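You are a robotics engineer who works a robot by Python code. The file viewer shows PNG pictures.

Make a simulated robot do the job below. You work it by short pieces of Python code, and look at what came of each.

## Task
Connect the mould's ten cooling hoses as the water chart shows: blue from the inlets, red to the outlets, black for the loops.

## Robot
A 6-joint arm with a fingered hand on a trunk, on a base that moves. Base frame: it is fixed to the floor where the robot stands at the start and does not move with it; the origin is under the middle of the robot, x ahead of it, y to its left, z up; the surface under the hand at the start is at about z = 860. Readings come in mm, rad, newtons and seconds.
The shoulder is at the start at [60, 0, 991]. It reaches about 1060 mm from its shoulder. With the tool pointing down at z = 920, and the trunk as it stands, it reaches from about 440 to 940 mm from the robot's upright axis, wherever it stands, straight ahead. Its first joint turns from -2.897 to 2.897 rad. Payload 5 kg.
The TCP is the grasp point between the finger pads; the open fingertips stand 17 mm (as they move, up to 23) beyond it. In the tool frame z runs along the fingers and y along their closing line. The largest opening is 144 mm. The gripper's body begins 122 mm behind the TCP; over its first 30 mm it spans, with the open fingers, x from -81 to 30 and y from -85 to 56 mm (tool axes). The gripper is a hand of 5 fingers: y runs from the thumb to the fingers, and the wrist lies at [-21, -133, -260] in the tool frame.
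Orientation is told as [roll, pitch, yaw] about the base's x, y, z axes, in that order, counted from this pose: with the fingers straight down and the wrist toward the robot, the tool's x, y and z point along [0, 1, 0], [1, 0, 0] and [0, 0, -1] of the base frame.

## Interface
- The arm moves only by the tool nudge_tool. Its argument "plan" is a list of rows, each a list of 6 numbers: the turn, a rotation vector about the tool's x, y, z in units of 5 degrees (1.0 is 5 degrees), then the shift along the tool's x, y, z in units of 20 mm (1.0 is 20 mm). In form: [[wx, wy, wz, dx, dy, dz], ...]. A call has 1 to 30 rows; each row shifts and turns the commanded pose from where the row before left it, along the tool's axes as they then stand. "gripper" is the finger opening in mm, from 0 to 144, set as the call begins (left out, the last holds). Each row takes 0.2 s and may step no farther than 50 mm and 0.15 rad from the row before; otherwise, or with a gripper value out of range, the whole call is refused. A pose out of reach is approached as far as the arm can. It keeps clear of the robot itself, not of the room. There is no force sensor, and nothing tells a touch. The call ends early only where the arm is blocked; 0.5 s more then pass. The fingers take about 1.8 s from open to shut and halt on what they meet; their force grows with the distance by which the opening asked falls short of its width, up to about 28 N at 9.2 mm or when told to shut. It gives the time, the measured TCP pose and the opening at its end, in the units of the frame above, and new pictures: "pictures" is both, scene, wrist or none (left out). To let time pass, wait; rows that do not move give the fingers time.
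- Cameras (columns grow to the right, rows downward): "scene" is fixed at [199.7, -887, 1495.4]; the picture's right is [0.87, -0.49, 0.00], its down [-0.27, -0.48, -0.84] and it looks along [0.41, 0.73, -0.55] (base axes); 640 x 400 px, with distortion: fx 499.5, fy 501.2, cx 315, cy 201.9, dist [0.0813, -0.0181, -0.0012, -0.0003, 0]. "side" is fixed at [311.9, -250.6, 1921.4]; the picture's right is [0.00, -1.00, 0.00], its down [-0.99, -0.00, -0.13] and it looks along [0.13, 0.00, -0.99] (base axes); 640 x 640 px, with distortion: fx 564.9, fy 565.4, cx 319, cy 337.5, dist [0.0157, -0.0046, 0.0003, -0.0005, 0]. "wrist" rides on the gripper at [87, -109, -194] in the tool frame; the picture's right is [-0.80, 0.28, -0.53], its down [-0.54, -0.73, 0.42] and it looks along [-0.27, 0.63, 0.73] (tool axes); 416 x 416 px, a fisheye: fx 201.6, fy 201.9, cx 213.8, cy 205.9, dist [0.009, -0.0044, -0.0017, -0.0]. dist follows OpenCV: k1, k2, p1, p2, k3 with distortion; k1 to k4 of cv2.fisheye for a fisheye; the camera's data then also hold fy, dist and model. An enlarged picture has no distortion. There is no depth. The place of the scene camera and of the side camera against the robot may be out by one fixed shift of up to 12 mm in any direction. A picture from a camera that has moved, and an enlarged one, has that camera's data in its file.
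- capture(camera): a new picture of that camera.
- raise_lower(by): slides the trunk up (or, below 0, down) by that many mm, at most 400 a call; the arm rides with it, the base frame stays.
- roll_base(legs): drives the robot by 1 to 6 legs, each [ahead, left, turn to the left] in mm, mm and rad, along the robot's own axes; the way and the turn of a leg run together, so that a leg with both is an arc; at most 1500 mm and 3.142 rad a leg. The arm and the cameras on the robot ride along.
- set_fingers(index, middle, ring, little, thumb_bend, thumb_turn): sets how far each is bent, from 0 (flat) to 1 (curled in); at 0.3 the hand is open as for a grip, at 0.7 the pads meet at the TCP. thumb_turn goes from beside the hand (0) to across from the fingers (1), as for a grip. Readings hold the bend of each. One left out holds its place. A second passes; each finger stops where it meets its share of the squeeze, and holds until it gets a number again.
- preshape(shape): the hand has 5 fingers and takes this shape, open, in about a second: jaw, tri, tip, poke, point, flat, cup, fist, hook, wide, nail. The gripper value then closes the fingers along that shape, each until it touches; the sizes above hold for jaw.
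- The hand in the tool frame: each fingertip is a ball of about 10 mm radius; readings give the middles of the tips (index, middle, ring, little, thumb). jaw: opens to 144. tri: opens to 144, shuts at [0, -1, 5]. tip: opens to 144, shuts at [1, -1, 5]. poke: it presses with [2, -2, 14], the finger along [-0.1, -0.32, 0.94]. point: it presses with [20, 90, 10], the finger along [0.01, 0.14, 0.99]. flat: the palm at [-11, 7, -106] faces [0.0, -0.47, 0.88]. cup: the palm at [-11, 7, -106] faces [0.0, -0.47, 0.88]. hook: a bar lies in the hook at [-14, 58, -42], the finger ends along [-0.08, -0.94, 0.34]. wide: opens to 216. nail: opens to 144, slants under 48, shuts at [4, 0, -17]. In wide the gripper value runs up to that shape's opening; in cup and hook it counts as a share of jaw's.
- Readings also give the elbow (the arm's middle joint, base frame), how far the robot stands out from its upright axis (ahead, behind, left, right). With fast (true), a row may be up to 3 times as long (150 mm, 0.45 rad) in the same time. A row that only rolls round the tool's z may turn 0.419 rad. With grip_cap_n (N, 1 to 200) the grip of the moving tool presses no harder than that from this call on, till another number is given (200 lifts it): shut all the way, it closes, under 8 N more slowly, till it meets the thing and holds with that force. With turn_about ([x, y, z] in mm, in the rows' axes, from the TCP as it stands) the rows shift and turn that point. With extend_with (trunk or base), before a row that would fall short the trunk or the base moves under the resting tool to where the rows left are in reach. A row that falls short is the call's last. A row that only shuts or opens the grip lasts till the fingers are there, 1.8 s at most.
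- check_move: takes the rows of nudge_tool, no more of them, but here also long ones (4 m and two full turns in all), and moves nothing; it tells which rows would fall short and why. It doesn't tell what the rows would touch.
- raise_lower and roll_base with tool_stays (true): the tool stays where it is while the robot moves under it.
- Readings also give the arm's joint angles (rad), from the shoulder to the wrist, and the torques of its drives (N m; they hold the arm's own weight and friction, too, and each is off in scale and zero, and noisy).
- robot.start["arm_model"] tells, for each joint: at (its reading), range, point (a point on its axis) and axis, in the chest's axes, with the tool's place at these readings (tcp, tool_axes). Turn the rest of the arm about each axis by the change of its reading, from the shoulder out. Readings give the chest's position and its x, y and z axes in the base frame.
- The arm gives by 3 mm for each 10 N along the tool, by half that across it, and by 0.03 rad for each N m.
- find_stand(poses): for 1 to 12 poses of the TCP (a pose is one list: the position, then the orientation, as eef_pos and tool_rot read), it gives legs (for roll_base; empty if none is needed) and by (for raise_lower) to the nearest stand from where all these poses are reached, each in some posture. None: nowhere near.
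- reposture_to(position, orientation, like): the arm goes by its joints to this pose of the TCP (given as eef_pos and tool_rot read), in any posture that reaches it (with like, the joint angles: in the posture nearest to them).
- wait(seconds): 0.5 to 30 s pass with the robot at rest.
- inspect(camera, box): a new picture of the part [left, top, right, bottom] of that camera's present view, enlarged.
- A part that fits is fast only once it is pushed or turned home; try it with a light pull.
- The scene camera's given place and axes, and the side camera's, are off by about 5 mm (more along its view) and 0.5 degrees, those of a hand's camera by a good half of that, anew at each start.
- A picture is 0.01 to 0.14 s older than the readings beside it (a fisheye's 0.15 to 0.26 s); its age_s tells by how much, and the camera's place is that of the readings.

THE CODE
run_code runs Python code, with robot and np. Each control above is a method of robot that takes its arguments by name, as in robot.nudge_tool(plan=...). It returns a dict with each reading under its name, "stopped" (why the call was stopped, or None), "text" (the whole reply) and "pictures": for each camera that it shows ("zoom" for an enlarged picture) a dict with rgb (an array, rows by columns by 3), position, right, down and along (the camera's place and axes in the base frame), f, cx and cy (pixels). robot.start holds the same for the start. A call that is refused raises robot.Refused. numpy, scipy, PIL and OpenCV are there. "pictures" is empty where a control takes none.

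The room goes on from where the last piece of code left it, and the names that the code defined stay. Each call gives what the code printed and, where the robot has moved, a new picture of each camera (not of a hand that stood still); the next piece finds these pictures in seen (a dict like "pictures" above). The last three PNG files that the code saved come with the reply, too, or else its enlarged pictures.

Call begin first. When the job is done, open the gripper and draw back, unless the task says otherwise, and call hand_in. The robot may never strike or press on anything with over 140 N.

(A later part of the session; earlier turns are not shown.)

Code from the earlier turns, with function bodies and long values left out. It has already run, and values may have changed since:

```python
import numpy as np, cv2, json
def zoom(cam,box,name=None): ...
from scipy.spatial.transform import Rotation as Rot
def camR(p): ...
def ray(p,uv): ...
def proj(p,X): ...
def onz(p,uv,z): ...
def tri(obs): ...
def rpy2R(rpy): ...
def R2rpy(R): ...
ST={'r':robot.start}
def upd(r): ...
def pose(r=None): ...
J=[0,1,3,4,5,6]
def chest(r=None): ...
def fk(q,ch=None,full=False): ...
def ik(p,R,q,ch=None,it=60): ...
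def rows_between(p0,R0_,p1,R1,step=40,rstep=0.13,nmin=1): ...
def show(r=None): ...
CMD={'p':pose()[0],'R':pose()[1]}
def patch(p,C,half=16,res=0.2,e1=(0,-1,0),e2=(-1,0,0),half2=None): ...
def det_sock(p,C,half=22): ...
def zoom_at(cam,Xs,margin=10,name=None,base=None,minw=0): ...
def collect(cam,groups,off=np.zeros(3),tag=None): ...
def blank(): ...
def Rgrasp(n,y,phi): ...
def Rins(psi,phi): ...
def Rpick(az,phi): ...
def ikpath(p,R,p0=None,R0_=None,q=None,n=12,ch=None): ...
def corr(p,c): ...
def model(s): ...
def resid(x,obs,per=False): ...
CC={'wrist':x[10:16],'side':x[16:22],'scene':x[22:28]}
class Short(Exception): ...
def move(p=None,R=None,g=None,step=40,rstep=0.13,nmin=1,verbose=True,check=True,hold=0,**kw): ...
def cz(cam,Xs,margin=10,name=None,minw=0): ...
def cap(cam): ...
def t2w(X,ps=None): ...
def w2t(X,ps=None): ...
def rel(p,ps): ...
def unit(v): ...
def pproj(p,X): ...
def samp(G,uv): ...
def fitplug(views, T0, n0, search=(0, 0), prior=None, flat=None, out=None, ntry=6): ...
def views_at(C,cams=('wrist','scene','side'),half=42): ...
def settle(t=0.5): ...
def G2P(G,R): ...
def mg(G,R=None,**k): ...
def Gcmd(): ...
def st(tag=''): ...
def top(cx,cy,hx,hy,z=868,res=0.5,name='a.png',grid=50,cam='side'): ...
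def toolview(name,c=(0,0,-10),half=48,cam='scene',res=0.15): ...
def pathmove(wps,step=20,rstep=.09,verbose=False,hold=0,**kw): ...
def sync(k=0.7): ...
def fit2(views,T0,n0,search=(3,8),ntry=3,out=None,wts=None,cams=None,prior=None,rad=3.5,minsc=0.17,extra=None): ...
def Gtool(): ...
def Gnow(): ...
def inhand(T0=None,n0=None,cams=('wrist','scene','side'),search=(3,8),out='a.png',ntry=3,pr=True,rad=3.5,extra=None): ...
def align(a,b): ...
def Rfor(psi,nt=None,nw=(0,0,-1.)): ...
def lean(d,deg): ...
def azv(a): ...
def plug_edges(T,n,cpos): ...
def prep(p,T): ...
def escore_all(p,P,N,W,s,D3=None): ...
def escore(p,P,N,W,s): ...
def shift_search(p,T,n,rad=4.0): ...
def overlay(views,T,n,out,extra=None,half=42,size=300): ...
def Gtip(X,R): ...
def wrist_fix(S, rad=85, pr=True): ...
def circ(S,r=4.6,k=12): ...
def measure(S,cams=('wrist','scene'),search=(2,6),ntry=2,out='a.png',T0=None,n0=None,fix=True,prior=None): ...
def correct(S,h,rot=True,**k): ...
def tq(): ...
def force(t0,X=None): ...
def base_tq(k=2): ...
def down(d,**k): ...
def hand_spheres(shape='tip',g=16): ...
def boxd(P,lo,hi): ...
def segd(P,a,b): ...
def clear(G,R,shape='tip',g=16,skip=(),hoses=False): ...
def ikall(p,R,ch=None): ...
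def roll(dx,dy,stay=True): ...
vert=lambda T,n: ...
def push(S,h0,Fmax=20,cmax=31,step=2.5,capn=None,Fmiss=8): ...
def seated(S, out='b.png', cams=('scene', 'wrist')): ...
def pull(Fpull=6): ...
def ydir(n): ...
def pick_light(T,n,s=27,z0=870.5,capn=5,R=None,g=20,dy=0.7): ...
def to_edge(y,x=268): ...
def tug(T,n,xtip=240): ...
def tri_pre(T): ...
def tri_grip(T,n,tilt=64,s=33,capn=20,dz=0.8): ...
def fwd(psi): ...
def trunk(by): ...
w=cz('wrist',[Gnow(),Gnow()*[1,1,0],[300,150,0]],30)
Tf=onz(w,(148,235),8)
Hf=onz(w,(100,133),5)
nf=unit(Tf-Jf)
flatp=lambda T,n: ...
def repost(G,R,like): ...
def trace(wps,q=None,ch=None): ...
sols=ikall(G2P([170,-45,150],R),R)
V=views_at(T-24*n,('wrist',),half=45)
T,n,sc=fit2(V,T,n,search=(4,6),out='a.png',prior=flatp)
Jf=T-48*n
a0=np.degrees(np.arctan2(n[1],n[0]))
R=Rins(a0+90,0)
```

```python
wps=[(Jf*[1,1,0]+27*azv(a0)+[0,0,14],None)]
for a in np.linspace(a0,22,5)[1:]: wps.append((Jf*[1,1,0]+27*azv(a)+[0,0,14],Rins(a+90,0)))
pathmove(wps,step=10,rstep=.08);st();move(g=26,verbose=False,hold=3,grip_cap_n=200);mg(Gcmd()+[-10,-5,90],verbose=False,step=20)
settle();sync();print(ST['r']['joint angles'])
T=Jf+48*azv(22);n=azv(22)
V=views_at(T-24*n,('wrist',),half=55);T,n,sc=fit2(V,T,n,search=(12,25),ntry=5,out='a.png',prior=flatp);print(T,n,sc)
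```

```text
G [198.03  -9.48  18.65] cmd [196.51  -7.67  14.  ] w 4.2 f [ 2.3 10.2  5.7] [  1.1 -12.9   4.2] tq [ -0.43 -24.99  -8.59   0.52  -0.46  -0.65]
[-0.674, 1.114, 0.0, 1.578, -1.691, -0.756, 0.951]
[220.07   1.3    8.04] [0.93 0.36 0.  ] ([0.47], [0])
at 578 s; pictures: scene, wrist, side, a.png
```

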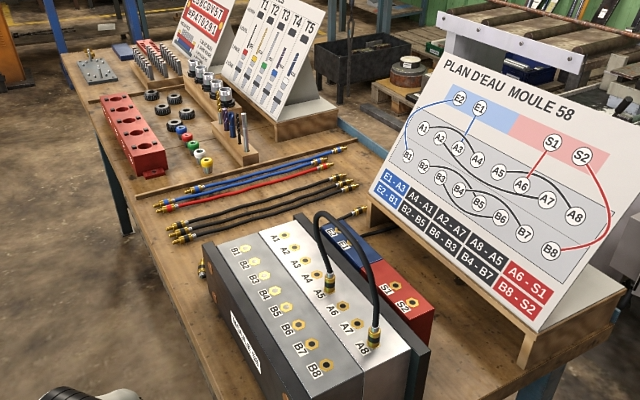

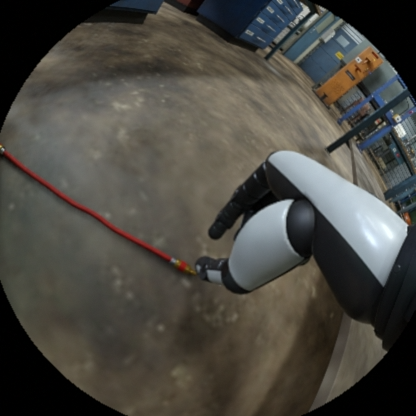

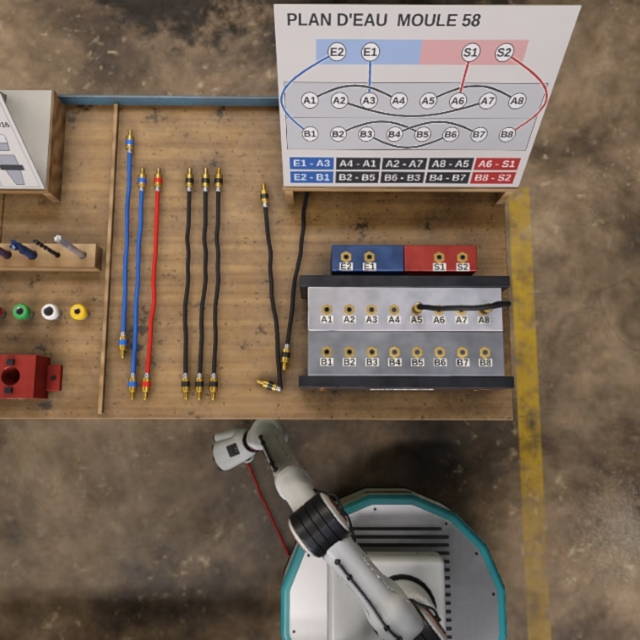

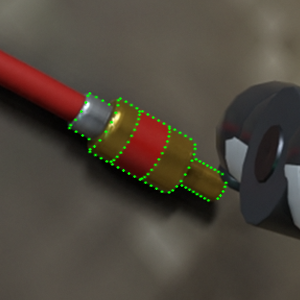

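```python
def pick_nail(T,n,R,zs,s=33,capn=5,g=26):
    G=T-s*n+R[:,1]*.7;G[2]=zs+40;mg(G,R,verbose=False,g=g,hold=3,grip_cap_n=200);sync(.7);G[2]=zs+22;mg(G,R,verbose=False,hold=1);t0=base_tq(1)
    for z in (15,12,10,8.5,7,5.5):
        G[2]=zs+z;mg(G,verbose=False,hold=1);F=force(t0,Gnow())
        if F[2]>5:break
    print('down',z,Gnow(),F);move(g=0,verbose=False,hold=3,grip_cap_n=capn);w=ST['r']['grip_width']
    G[2]=zs+20;mg(G,verbose=False,step=4,hold=1);print('closed w',w,'lifted w',ST['r']['grip_width'])
upd(robot.preshape(shape='nail'));GT=np.array([4,0,-17.])
R=Rins(np.degrees(np.arctan2(n[1],n[0]))+90,0);pick_nail(T,n,R,0)
for GG in ([185,-20,100],[165,-30,220],[130,-50,340],[110,-50,430]):
    mg(GG,verbose=False,step=12);st()
settle(2);st();cz('wrist',[Gnow()],30,'a.png');print(ST['r']['joint angles'])
```

```text
down 8.5 [189.54 -10.47  10.8 ] [-1.18  0.18  5.09]
closed w 13.5 lifted w 12.8
 G [184.43 -21.92  99.69] cmd [185. -20. 100.] w 12.0 f [  5.   15.3 -16.7] [  2.7 -17.1 -17.9] tq [  1.64 -29.74 -10.17   0.7   -1.27  -0.34]
 G [165.9  -31.99 219.19] cmd [165. -30. 220.] w 11.1 f [  3.4  15.1 -16.1] [  2.7 -17.1 -17.9] tq [  2.32 -27.4  -10.82   0.86  -1.05  -0.37]
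 G [129.39 -53.17 338.39] cmd [130. -50. 340.] w 8.5 f [  4.5  14.2 -16.1] [  2.3 -16.3 -17.5] tq [  1.48 -23.28 -12.44   1.03  -0.62  -0.29]
 G [110.39 -52.47 429.59] cmd [110. -50. 430.] w 8.6 f [  4.5  14.2 -16.1] [  2.3 -16.3 -17.5] tq [  2.46 -20.98 -14.13   1.52  -0.11  -0.32]
 G [110.39 -52.37 429.49] cmd [110. -50. 430.] w 8.6 f [  4.5  14.2 -16.1] [  2.3 -16.3 -17.5] tq [  2.27 -21.29 -14.04   1.52   0.    -0.35]
[-0.709, 0.302, 0.0, 2.032, -1.976, -0.929, 1.496]
at 600 s; pictures: scene, wrist, side, a.png
```

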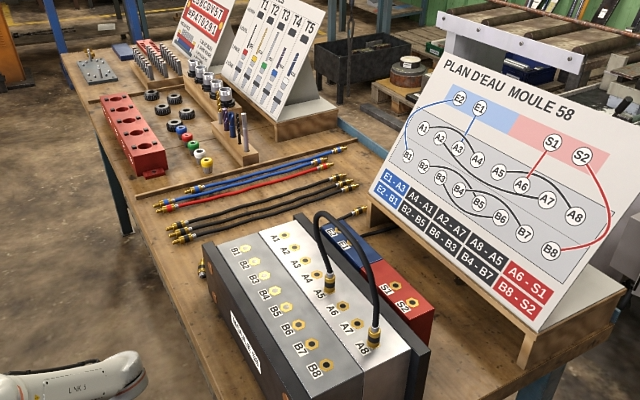

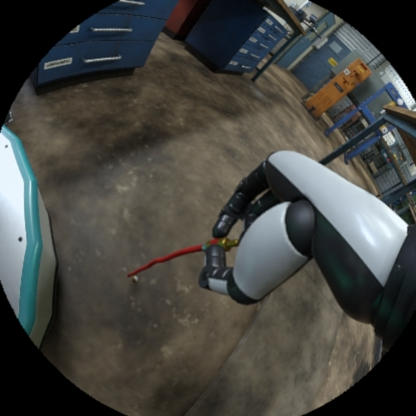

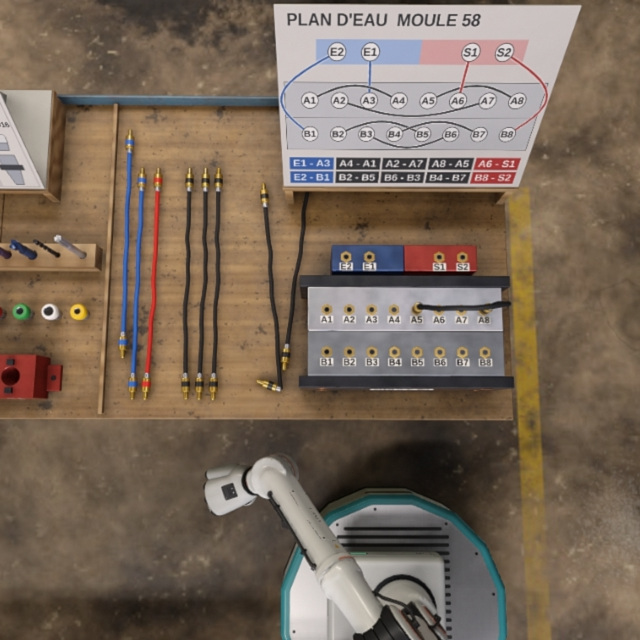

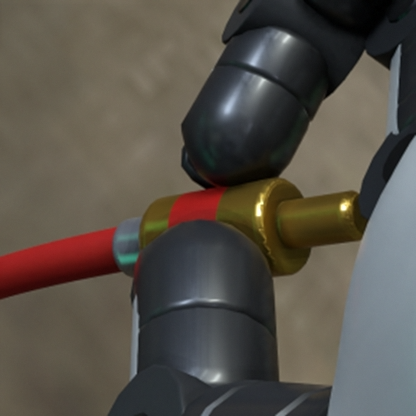

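```python
V=views_at(Gnow(),('wrist',),half=40);Rm=pose()[1]
best=None
for el in (20,45,70):
    n0=Rm@np.array([-np.cos(np.radians(el)),0,-np.sin(np.radians(el))]);Gn=Gnow()
    pr=lambda T,n:0.01*(((T-Gn)-n*((T-Gn)@n))@Rm[:,1])**2
    T,n,sc=fit2(V,Gn+30*n0+[0,0,-4],n0,search=(5,15),ntry=3,prior=pr)
    if best is None or sc[0][0]>best[2][0][0]:best=(T,n,sc)
T,n,sc=best;overlay(V,T,n,'a.png');s_=(T-Gn)@n;print(n@Rm,s_,(T-s_*n-Gn)@Rm,sc)
w=cap('wrist');corr(zoom('wrist',[115,255,160,300],'b.png'),CC['wrist']);print(onz(w,(135,279),20))
```

```text
[-0.35  0.02 -0.94] 23.61556570080815 [-7.97  0.49  2.97] ([0.32], [0])
[ 99.93 -51.83  20.  ]
at 604 s; pictures: a.png, b.png
```

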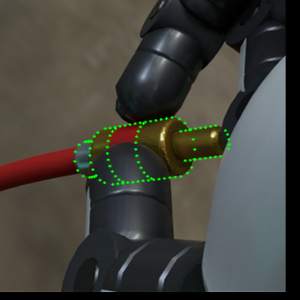

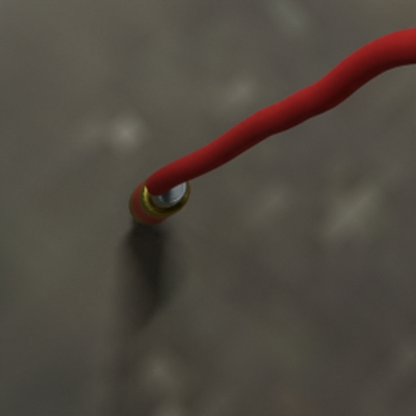

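```python
nt=n@Rm;Rh=align(CMD['R']@nt,[0,0,1])@CMD['R'];print(Rh[:,2])
def Rh_(d): return Rot.from_euler('z',np.radians(d)).as_matrix()@Rh
ch=(np.array([-233,-471,1181.]),np.eye(3))
q=trace([(Gcmd(),Rh)])
trace([([130,-80,1150],Rh),([200,-110,1320],Rh_(-10)),([400,-110,1320],Rh_(-25))],q,ch)
mg(Gcmd(),Rh,verbose=False,rstep=.03);st()
for by in (290,285):
    r=upd(robot.raise_lower(by=by));print(r['chest position'],r['stopped'],r['grip_width'])
settle();CMD['p'],CMD['R']=pose();st()
```

```text
[ 0.32  0.15 -0.94]
   [110. -50. 430.] [-0.77  0.13  2.29 -1.65 -0.57  0.84] err 0.000
   [ 130  -80 1150] [-0.68 -0.11  2.16 -2.07 -0.86  1.44] err 0.000
   [ 200 -110 1320] [-0.56 -0.14  1.76 -2.22 -1.2   1.96] err 0.000
   [ 400 -110 1320] [-0.42  0.3   1.25 -2.3  -1.2   2.13] err 0.000
 G [110.8  -53.97 427.83] cmd [110. -50. 430.] w 8.1 f [  4.5  14.2 -16.1] [  3.8 -17.  -17. ] tq [  1.44 -18.07 -14.27   1.13  -0.25  -0.34]
[-231.1, -471.4, 888.3] None 8.0
[-231.5, -470.5, 1173.7] None 8.0
 G [ 110.93  -53.16 1003.45] cmd [ 110.42  -51.87 1003.96] w 8.0 f [  4.5  14.2 -16.1] [  3.8 -17.  -17. ] tq [  1.99 -17.86 -14.34   1.05  -0.27  -0.26]
at 615 s; pictures: scene, wrist, side
```

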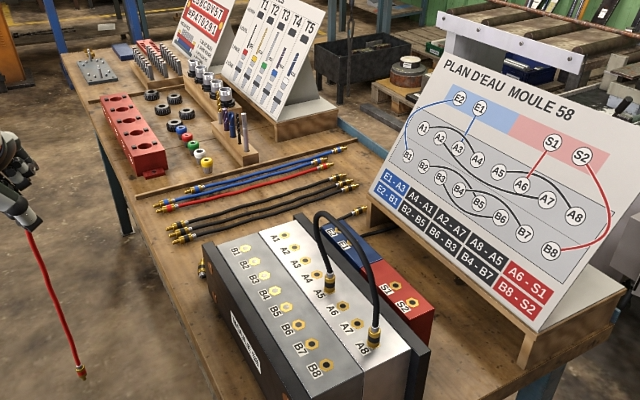

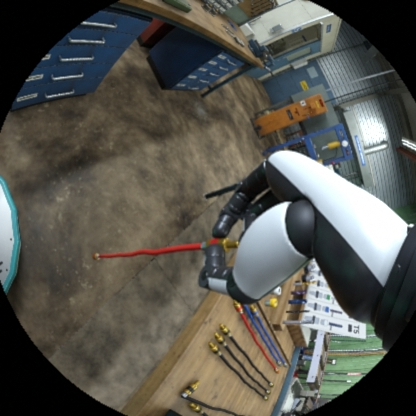

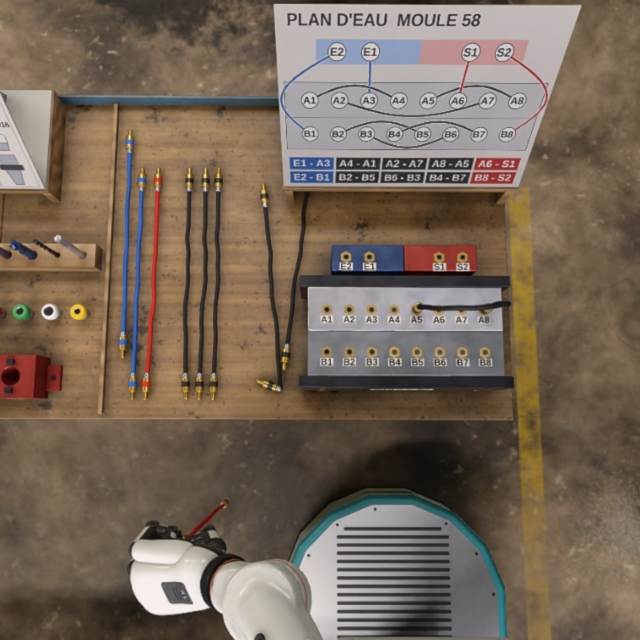

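```python
from scipy.spatial.transform import Slerp
def smooth(wps,vmax=18,wmax=.07,hold=0,**kw):
    P=[CMD['p']];Rs=[CMD['R']]
    for G,R in wps:
        R=Rs[-1] if R is None else R;P.append(G2P(G,R));Rs.append(R)
    P=np.array(P);L=[max(np.linalg.norm(P[i+1]-P[i])/vmax,np.linalg.norm(Rot.from_matrix(Rs[i].T@Rs[i+1]).as_rotvec())/wmax,1e-3) for i in range(len(P)-1)]
    s=np.r_[0,np.cumsum(L)];sl=Slerp(s,Rot.from_matrix(Rs));nr=min(4,s[-1]/2);N=int(np.ceil(s[-1]+nr))
    v=np.minimum(1,np.minimum(np.arange(N)+.5,N-np.arange(N)-.5)/max(nr,.5));u=np.minimum(np.cumsum(v)/v.sum()*s[-1],s[-1])
    pts=[np.array([np.interp(t,s,P[:,k]) for k in range(3)]) for t in u];rs=sl(u).as_matrix()
    def rows_of(idx):
        a,b=CMD['p'],CMD['R'];rr=[]
        for i in idx: rr+=rows_between(a,b,pts[i],rs[i],1e4,10);a,b=pts[i],rs[i]
        return rr
    t=robot.check_move(plan=rows_of(np.unique(np.linspace(0,N-1,min(N,30)).round().astype(int))))['text'].split('\n')[0]
    if 'would fall short' in t: raise Short(t)
    rows=rows_of(range(N))+[[0]*6]*hold;k=int(np.ceil(len(rows)/30));m=int(np.ceil(len(rows)/k))
    for i in range(0,len(rows),m):
        r=upd(robot.nudge_tool(plan=rows[i:i+m],**kw));j=min(N-1,i+m-1);pm,Rm=pose();re=np.degrees(np.linalg.norm(Rot.from_matrix(Rm@rs[j].T).as_rotvec()))
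        if r['stopped'] or np.linalg.norm(pm-pts[j])>14 or re>4:
            CMD['p'],CMD['R']=pose();raise Short('STOPPED/OFF %s %s %.1f %s'%(r['stopped'],pm-pts[j],re,r['joint angles']))
    CMD['p'],CMD['R']=P[-1],Rs[-1]
smooth([([130,-80,1150],Rh),([200,-110,1320],Rh_(-10))],vmax=16);st()
smooth([([430,-115,1320],Rh_(-25))],vmax=12);st()
ch=(np.array([-30,-230,1174.]),np.eye(3))
q,e=ik(*pose(),ST['r']['joint angles'],ch);print(q[J],e)
trace([([740,-115,1320],Rh_(-35)),([740,-115,1275],None),([650,-115,1240],None),([520,-115,1130],None),([420,-115,980],None),([385,-115,890],None)],q,ch);
```

```text
G [ 200.15 -110.54 1319.61] cmd [ 200. -110. 1320.] w 7.5 f [  4.5  14.2 -16.1] [  3.8 -17.  -17. ] tq [  2.   -15.13 -17.8    1.85   2.25  -0.32]
 G [ 427.99 -117.94 1319.6 ] cmd [ 430. -115. 1320.] w 8.2 f [  4.1  13.7 -15.8] [  2.6 -16.4 -17.6] tq [  0.87 -26.54 -18.11   1.56   2.47  -0.22]
[ 0.07 -0.34  1.93 -1.99 -1.52  1.77] 8.559787527130042e-06
   [ 740 -115 1320] [ 0.01  0.55  0.88 -2.11 -1.5   2.07] err 0.000
   [ 740 -115 1275] [ 0.01  0.52  1.04 -2.13 -1.37  1.95] err 0.000
   [ 650 -115 1240] [ 0.01  0.23  1.53 -2.13 -1.17  1.74] err 0.000
   [ 520 -115 1130] [ 0.01 -0.05  2.13 -2.02 -0.9   1.35] err 0.000
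   [ 420 -115  980] [ 0.02 -0.02  2.55 -1.55 -0.67  0.61] err 0.000
   [ 385 -115  890] [ 0.02  0.22  2.57 -1.04 -0.71  0.02] err 0.215
at 627 s; pictures: scene, wrist, side
```

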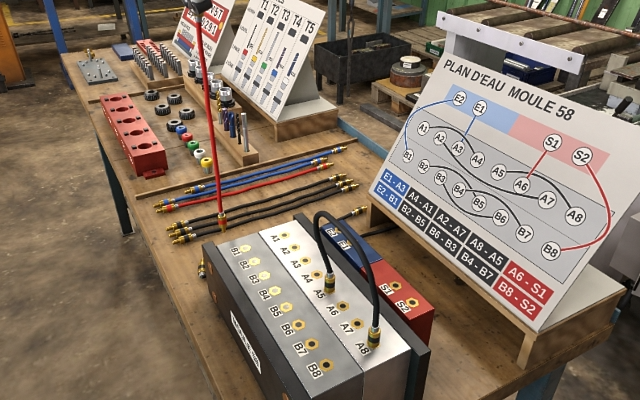

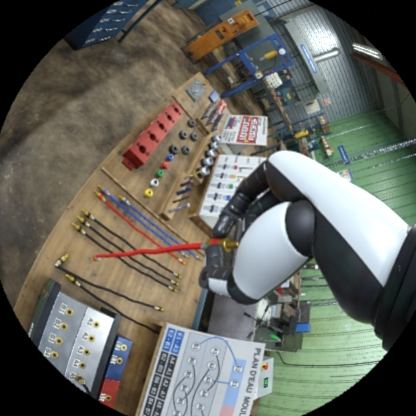

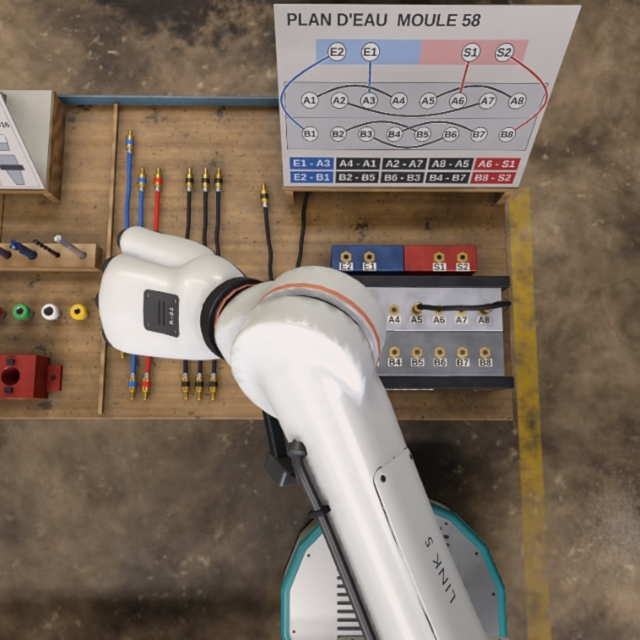

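```python
roll(130,220);st();Rh=CMD['R'].copy()
wps=[([720,-112,1305],Rh_(-10)),([720,-112,1275],None),([650,-112,1245],None),([530,-112,1140],None),([440,-112,990],None),([395,-112,905],None)]
trace(wps)
smooth(wps[:1],vmax=12);settle(1);st()
smooth(wps[1:4],vmax=12);st()
cz('scene',[Gnow(),[760,-110,860],[400,-110,860]],15,'a.png');
```

```text
base [-97.8, -254.8, -0.008] None [-0.012, -0.154, 0.0, 1.756, -2.033, -1.445, 1.796]
 G [ 427.4  -119.14 1321.51] cmd [ 426.77 -117.75 1321.6 ] w 8.2 f [  4.1  13.7 -15.8] [  2.6 -16.4 -17.6] tq [  1.49 -14.62 -17.51   2.23   1.87  -0.27]
   [ 720 -112 1305] [-0.04  0.8   0.49 -2.1  -1.61  2.22] err 0.000
   [ 720 -112 1275] [-0.04  0.74  0.69 -2.13 -1.47  2.09] err 0.000
   [ 650 -112 1245] [-0.05  0.44  1.23 -2.16 -1.22  1.86] err 0.000
   [ 530 -112 1140] [-0.06  0.15  1.88 -2.07 -0.89  1.46] err 0.000
   [ 440 -112  990] [-0.07  0.17  2.29 -1.63 -0.64  0.76] err 0.000
   [ 395 -112  905] [-0.08  0.3   2.43 -1.16 -0.63  0.22] err 0.000
 G [ 721.82 -112.89 1305.5 ] cmd [ 720. -112. 1305.] w 8.2 f [  4.1  13.7 -15.8] [  2.6 -16.4 -17.6] tq [  1.83 -33.56 -16.98   1.89   2.46  -0.29]
 G [ 532.11 -113.39 1138.07] cmd [ 530. -112. 1140.] w 6.8 f [  4.9  13.3 -15.7] [  2.6 -16.4 -17.6] tq [  1.71 -21.14 -17.01   1.63   1.19  -0.28]
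at 649 s; pictures: scene, wrist, side, a.png
```

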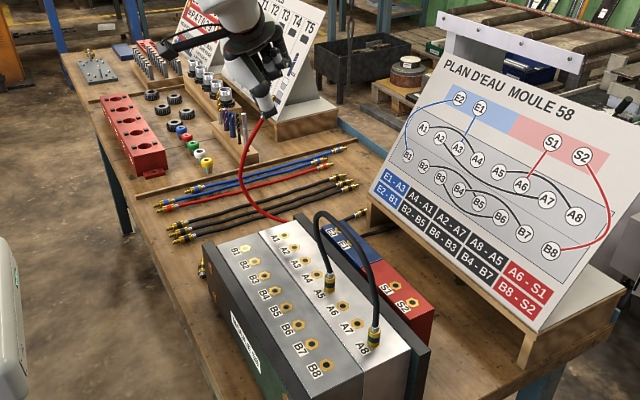

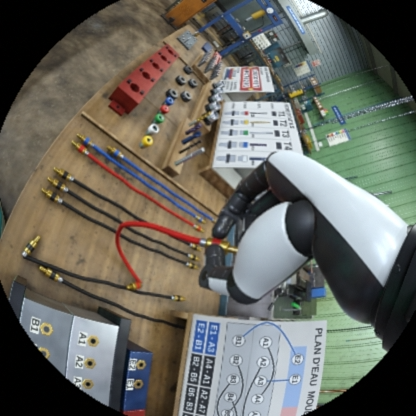

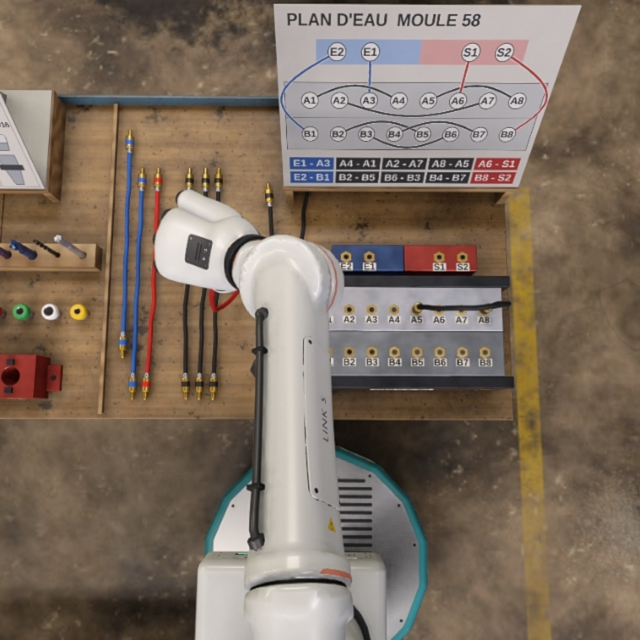

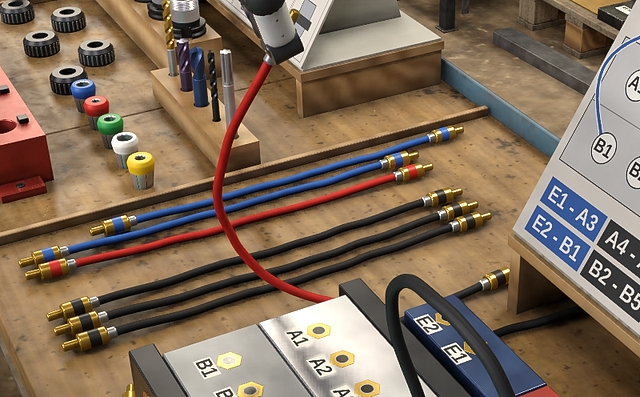

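```python
smooth([([440,-112,1110],None),([380,-112,1040],None)],vmax=12);st()
cz('scene',[Gnow(),[760,-110,860],[300,-110,860]],15,'a.png');
smooth([([350,-112,970],None)],vmax=12);st()
cz('scene',[Gnow(),[760,-110,860],[300,-110,860]],15,'b.png');
```

```text
G [ 381.67 -113.27 1037.5 ] cmd [ 380. -112. 1040.] w 6.9 f [  4.1  14.  -14.4] [  2.6 -16.4 -17.6] tq [  2.05 -12.8  -15.22   1.12   0.01  -0.26]
 G [ 351.22 -113.79  969.35] cmd [ 350. -112.  970.] w 8.2 f [  4.6  12.9 -16.6] [  3.  -16.1 -18. ] tq [  1.39 -12.64 -12.44   0.92  -0.8   -0.41]
at 657 s; pictures: scene, wrist, side, a.png, b.png
```

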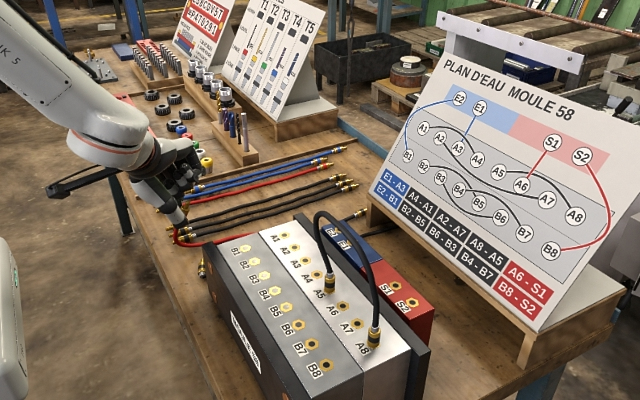

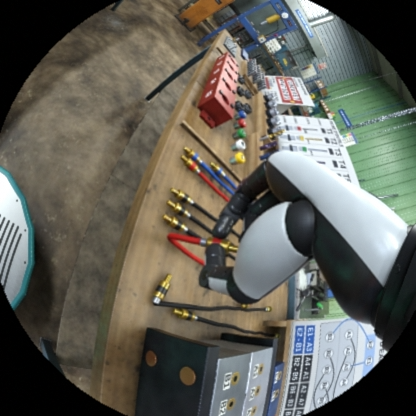

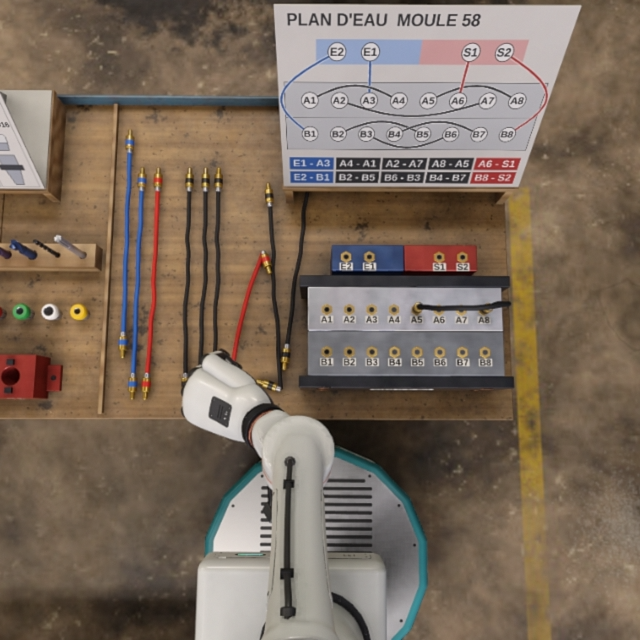

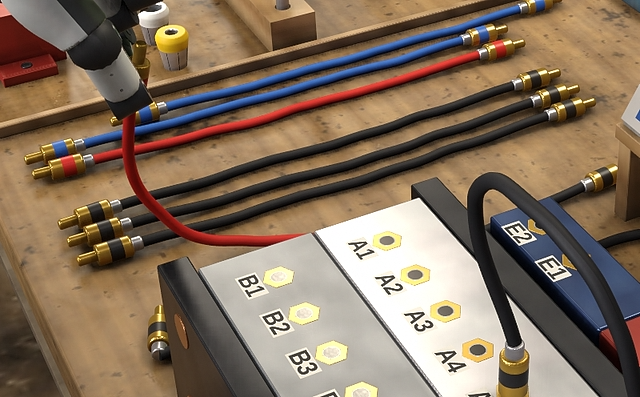

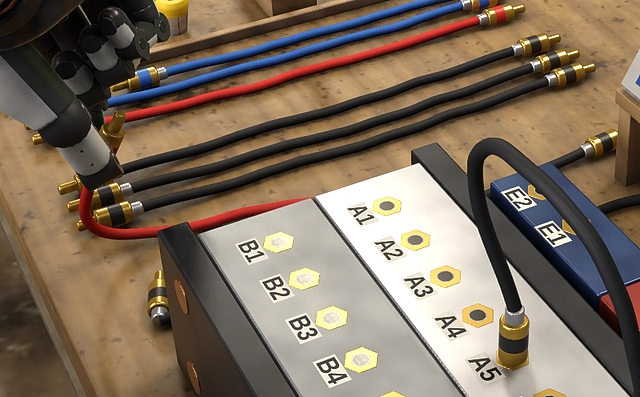

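```python
print(CMD['R'][:,2],CMD['R'][:,1])
Rb=Rins(90,30)
smooth([([440,-112,975],Rb)],vmax=10);st()
cz('scene',[Gnow(),[760,-110,860],[300,-110,860]],15,'a.png');
smooth([([400,-112,950],None),([365,-112,915],None)],vmax=8);st()
cz('scene',[Gnow(),[760,-110,860],[300,-110,860]],15,'b.png');
```

```text
[ 0.35 -0.06 -0.94] [0.23 0.97 0.02]
 G [ 441.51 -113.96  973.81] cmd [ 440. -112.  975.] w 7.3 f [  4.8  12.5 -17.1] [  3.  -16.1 -18. ] tq [  2.11 -18.35 -12.45   1.1   -0.89  -0.27]
 G [ 367.56 -113.82  911.72] cmd [ 365. -112.  915.] w 1.1 f [  4.6   9.3 -15.9] [  2.9 -12.4 -17.9] tq [  2.46 -15.7   -9.47   0.61  -1.75  -0.3 ]
at 664 s; pictures: scene, wrist, side, a.png, b.png
```

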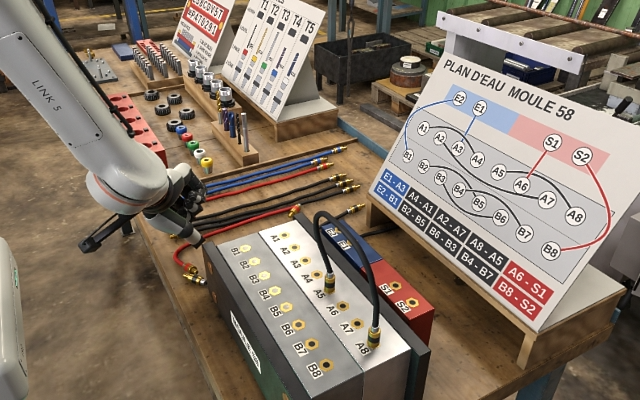

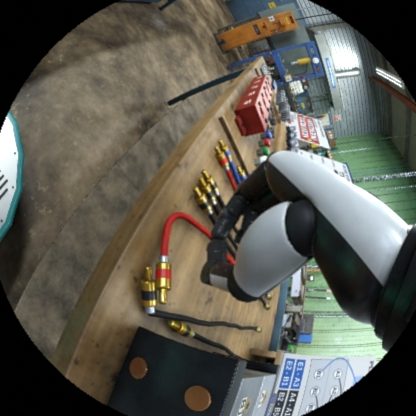

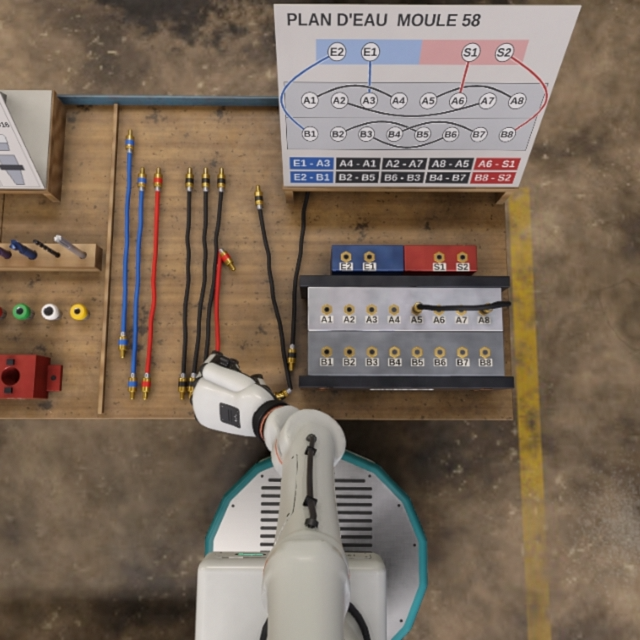

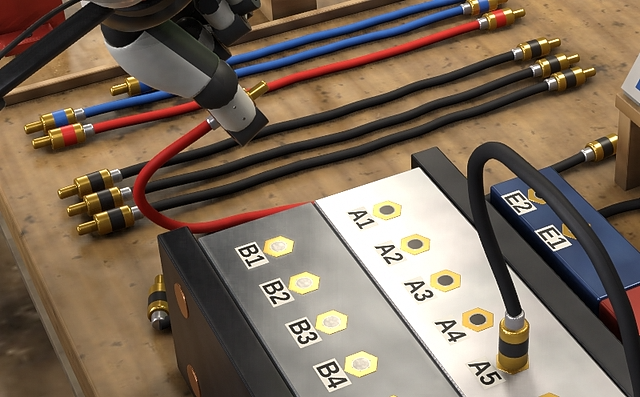

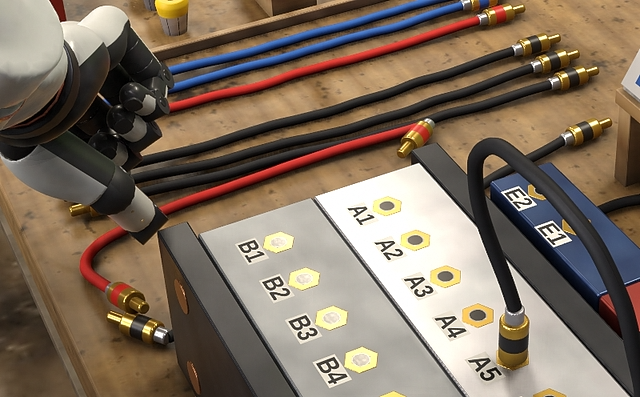

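```python
smooth([([360,-112,1010],None),([380,-250,1120],Rins(80,0))],vmax=30,gripper=30,grip_cap_n=200)
upd(robot.preshape(shape='tip'));GT=np.array([0,0,5.])
r=upd(robot.raise_lower(by=-130,tool_stays=True));settle();CMD['p'],CMD['R']=pose()
R=Rins(60,0);sols=ikall(G2P([330,-330,1200],R),R);print([s_[J] for s_ in sols],ST['r']['joint angles'])
smooth([([330,-330,1200],R)],vmax=30)
repost([330,-330,1200],R,[s_ for s_ in sols if s_[5]>0][0])
smooth([([300,-450,1200],Rins(30,0))],vmax=30);settle()
top(570,-70,280,190,res=0.8);top(380,-130,80,110,res=0.35,name='b.png',grid=20);
```

```text
[array([ 0.55, -0.19,  1.69, -1.82, -2.02,  2.26]), array([ 0.55, -0.19,  1.69, -0.02,  2.02, -2.23])] [0.293, -0.019, 0.0, 1.773, -1.932, -1.813, 1.932]
Traceback (most recent call last):
  File "code97", line 7, in <module>
    repost([330,-330,1200],R,[s_ for s_ in sols if s_[5]>0][0])
    ~~~~~~^^^^^^^^^^^^^^^^^^^^^^^^^^^^^^^^^^^^^^^^^^^^^^^^^^^^^
  File "code87", line 3, in repost
    p=G2P(G,R);r=upd(robot.reposture_to(position=[float(v) for v in p],orientation=[float(v) for v in R2rpy(R)],like=[float(v) for v in like]));settle();CMD['p'],CMD['R']=pose();print('repost',r['stopped'],ST['r']['joint angles'],Gnow())
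                     ~~~~~~~~~~~~~~~~~~^^^^^^^^^^^^^^^^^^^^^^^^^^^^^^^^^^^^^^^^^^^^^^^^^^^^^^^^^^^^^^^^^^^^^^^^^^^^^^^^^^^^^^^^^^^^^^^^^^^^^^^
Refused: it found no way there; nothing moved
at 675 s; pictures: scene, wrist, side
```

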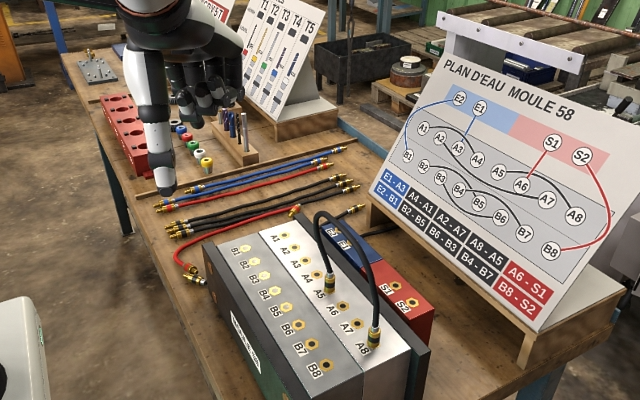

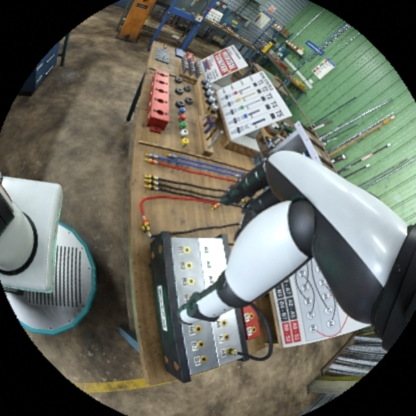

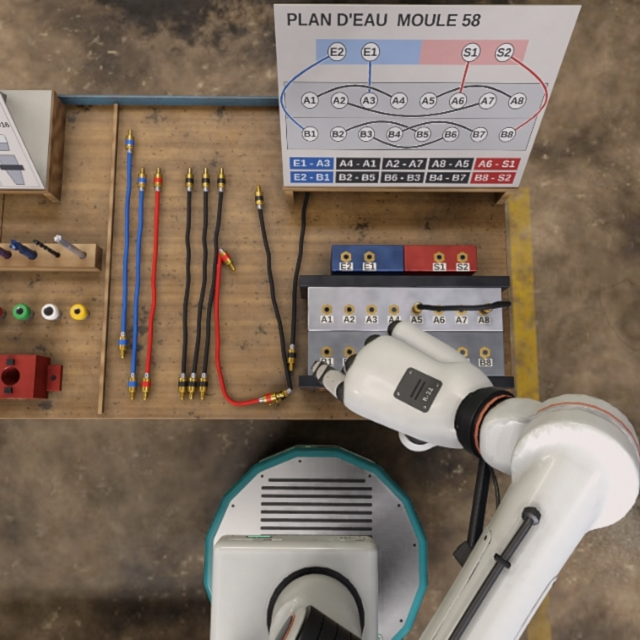

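```python
import time, inspect as _i
st()
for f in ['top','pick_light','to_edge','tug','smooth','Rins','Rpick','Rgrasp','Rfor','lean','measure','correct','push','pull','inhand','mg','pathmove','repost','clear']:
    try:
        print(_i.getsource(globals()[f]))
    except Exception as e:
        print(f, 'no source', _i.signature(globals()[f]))
```

```text
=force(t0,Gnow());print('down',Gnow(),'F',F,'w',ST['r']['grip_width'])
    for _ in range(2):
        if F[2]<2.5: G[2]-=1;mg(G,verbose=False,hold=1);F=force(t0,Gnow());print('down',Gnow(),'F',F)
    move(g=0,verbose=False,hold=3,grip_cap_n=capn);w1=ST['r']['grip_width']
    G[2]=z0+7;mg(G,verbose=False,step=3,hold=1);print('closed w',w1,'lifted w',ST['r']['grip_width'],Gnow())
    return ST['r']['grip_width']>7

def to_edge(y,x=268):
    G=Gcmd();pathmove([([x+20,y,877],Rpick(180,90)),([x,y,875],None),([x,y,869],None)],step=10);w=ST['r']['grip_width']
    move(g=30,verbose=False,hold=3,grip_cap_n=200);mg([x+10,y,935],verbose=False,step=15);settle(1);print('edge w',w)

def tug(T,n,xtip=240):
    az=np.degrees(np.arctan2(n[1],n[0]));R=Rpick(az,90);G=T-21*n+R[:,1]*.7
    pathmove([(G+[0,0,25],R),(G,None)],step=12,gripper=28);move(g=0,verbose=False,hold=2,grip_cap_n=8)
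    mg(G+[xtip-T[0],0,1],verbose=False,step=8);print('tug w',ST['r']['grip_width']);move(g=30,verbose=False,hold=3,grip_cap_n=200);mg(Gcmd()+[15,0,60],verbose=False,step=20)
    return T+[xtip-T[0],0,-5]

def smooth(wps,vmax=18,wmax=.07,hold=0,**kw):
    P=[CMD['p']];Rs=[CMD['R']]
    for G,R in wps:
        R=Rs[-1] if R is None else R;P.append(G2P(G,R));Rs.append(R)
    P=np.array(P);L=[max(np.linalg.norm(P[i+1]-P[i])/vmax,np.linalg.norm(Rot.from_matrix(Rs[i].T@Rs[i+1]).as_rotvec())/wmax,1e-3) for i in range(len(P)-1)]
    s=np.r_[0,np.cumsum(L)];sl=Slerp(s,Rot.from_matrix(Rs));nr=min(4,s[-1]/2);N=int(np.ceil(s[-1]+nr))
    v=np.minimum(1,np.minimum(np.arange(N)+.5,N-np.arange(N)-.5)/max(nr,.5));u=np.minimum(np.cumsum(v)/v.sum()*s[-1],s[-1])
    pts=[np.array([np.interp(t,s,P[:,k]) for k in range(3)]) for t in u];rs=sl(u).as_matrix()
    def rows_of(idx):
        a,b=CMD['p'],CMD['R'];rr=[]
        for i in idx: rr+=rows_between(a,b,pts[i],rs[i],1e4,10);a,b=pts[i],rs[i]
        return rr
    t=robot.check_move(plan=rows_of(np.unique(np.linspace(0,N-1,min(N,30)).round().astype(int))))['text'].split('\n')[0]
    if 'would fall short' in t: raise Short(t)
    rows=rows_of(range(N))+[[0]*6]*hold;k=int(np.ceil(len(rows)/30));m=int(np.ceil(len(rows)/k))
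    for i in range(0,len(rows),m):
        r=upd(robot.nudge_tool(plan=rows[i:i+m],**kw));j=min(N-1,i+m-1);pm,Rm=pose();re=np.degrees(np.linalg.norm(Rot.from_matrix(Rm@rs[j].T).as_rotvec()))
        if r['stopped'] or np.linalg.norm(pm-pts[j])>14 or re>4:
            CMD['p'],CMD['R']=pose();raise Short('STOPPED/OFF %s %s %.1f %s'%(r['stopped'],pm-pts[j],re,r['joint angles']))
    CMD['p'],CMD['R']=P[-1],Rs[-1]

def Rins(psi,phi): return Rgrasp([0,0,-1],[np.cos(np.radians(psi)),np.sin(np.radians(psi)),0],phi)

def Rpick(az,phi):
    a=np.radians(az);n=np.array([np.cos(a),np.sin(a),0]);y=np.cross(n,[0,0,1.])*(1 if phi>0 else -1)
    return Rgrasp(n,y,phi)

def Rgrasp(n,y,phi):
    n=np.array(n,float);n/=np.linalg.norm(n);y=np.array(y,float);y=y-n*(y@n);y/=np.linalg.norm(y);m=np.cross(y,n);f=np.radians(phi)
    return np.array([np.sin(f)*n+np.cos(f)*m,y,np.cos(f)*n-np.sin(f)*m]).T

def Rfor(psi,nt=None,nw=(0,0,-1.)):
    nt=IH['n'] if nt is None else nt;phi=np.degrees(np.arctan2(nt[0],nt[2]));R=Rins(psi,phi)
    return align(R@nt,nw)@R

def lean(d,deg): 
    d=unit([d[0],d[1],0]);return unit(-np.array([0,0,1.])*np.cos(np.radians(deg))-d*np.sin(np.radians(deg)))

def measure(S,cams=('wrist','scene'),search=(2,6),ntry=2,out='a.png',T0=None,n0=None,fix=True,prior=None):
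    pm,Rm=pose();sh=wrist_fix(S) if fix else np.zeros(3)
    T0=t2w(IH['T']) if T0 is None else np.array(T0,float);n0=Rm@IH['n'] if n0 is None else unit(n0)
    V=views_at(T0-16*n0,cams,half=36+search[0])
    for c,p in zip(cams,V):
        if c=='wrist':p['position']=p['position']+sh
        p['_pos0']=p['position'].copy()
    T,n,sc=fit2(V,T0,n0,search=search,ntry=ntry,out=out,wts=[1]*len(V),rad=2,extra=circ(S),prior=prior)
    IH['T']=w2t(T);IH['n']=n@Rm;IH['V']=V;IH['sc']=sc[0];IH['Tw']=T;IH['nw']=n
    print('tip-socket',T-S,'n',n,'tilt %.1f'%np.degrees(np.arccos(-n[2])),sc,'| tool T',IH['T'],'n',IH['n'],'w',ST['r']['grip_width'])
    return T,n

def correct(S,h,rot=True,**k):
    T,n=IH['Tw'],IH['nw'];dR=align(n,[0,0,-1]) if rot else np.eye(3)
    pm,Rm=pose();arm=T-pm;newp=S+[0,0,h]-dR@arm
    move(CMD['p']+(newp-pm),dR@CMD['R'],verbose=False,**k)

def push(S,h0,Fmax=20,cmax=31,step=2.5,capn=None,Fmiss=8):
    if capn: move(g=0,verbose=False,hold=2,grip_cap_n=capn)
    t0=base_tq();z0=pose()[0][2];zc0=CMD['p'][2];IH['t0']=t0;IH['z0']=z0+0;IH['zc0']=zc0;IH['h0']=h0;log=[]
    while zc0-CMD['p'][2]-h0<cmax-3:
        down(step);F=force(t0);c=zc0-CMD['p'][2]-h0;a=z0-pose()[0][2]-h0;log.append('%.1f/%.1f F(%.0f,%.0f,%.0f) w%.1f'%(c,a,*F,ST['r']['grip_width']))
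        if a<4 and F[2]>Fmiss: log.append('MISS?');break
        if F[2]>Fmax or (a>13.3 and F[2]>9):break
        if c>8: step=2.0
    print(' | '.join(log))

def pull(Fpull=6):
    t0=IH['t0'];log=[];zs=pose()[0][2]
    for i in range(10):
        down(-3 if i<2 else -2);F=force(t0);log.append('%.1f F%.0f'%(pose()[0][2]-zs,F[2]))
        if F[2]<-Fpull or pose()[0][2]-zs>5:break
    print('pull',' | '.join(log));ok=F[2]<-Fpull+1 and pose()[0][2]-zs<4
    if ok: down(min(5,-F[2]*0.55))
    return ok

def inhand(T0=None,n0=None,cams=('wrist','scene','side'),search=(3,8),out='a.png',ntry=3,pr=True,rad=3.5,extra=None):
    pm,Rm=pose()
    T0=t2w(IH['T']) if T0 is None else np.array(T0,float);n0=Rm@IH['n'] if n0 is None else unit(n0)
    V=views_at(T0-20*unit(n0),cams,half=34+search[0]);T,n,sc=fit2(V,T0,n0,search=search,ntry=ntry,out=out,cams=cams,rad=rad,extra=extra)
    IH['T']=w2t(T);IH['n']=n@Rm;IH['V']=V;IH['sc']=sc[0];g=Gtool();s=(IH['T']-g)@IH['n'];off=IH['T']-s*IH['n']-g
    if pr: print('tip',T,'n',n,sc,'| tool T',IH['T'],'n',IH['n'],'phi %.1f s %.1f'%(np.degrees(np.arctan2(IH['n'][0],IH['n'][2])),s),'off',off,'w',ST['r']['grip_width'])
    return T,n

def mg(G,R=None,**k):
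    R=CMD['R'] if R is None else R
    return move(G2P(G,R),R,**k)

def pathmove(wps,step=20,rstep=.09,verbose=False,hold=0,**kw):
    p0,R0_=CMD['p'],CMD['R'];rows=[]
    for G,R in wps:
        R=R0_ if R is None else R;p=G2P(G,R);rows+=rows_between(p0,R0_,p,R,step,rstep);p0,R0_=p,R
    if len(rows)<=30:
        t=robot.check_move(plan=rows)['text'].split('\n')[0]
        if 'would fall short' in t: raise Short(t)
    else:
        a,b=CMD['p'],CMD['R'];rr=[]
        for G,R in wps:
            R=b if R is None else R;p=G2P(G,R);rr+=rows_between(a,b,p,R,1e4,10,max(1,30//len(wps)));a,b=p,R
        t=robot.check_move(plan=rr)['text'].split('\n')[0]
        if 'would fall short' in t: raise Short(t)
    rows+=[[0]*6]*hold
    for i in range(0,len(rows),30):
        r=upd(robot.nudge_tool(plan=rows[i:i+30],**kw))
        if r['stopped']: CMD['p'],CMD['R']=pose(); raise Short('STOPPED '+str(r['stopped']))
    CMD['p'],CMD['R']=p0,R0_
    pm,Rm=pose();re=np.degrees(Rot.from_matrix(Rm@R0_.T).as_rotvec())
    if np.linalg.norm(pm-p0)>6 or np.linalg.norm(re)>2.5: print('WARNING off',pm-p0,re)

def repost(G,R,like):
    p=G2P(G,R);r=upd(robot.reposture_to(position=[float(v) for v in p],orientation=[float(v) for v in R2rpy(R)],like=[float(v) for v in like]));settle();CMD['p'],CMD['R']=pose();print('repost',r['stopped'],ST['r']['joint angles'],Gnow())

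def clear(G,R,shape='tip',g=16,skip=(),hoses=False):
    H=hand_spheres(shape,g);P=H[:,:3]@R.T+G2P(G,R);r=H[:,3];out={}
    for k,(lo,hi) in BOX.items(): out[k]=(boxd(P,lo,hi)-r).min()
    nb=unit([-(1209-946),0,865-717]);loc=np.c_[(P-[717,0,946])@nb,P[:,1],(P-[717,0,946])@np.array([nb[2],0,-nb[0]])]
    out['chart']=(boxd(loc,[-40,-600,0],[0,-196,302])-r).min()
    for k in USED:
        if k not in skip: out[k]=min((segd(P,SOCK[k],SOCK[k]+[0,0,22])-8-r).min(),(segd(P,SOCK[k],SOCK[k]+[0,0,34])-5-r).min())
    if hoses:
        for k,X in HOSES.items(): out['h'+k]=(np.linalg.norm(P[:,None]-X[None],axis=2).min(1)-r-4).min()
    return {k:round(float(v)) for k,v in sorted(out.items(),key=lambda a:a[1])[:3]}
at 675 s; pictures: none, as the robot has not moved
```

```python
st()
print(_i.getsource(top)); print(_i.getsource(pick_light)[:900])
from PIL import Image
for c,nm in (('scene','a.png'),('side','b.png')):
    p=robot.capture(camera=c)['pictures'][c];Image.fromarray(p['rgb']).resize((p['rgb'].shape[1]*3//2,p['rgb'].shape[0]*3//2),Image.LANCZOS).save(nm)
```

```text
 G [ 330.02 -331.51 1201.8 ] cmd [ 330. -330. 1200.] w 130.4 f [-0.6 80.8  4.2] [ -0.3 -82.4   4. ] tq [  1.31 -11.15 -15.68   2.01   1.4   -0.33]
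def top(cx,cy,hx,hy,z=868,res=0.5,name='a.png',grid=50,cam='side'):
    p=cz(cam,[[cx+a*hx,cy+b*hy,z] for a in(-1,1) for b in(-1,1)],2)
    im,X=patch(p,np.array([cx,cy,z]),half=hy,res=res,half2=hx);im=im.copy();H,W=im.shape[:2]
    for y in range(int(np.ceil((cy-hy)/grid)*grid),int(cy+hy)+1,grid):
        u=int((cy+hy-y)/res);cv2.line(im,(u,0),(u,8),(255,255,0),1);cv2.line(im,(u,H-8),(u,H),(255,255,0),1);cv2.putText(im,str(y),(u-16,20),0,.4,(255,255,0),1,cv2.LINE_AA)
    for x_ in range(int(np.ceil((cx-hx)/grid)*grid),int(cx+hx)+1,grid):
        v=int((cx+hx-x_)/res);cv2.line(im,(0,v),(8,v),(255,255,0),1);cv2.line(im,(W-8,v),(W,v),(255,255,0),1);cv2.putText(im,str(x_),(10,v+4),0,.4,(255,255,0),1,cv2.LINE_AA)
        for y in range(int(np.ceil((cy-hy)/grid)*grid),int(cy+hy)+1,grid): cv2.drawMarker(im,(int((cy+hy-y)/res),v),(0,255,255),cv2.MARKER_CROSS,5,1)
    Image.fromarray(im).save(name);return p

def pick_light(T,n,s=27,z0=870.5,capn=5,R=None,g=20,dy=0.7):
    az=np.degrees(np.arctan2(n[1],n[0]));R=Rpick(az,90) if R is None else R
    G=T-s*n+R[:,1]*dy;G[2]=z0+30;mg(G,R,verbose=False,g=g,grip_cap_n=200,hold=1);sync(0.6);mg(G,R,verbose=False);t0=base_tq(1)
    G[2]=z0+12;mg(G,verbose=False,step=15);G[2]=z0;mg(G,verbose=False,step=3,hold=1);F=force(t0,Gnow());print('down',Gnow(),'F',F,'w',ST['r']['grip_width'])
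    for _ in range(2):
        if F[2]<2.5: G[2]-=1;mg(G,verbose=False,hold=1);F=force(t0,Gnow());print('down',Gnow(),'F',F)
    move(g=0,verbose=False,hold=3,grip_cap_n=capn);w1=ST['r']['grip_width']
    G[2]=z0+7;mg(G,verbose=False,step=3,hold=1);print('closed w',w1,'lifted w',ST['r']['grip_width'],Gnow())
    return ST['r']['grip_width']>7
at 677 s; pictures: a.png, b.png
```

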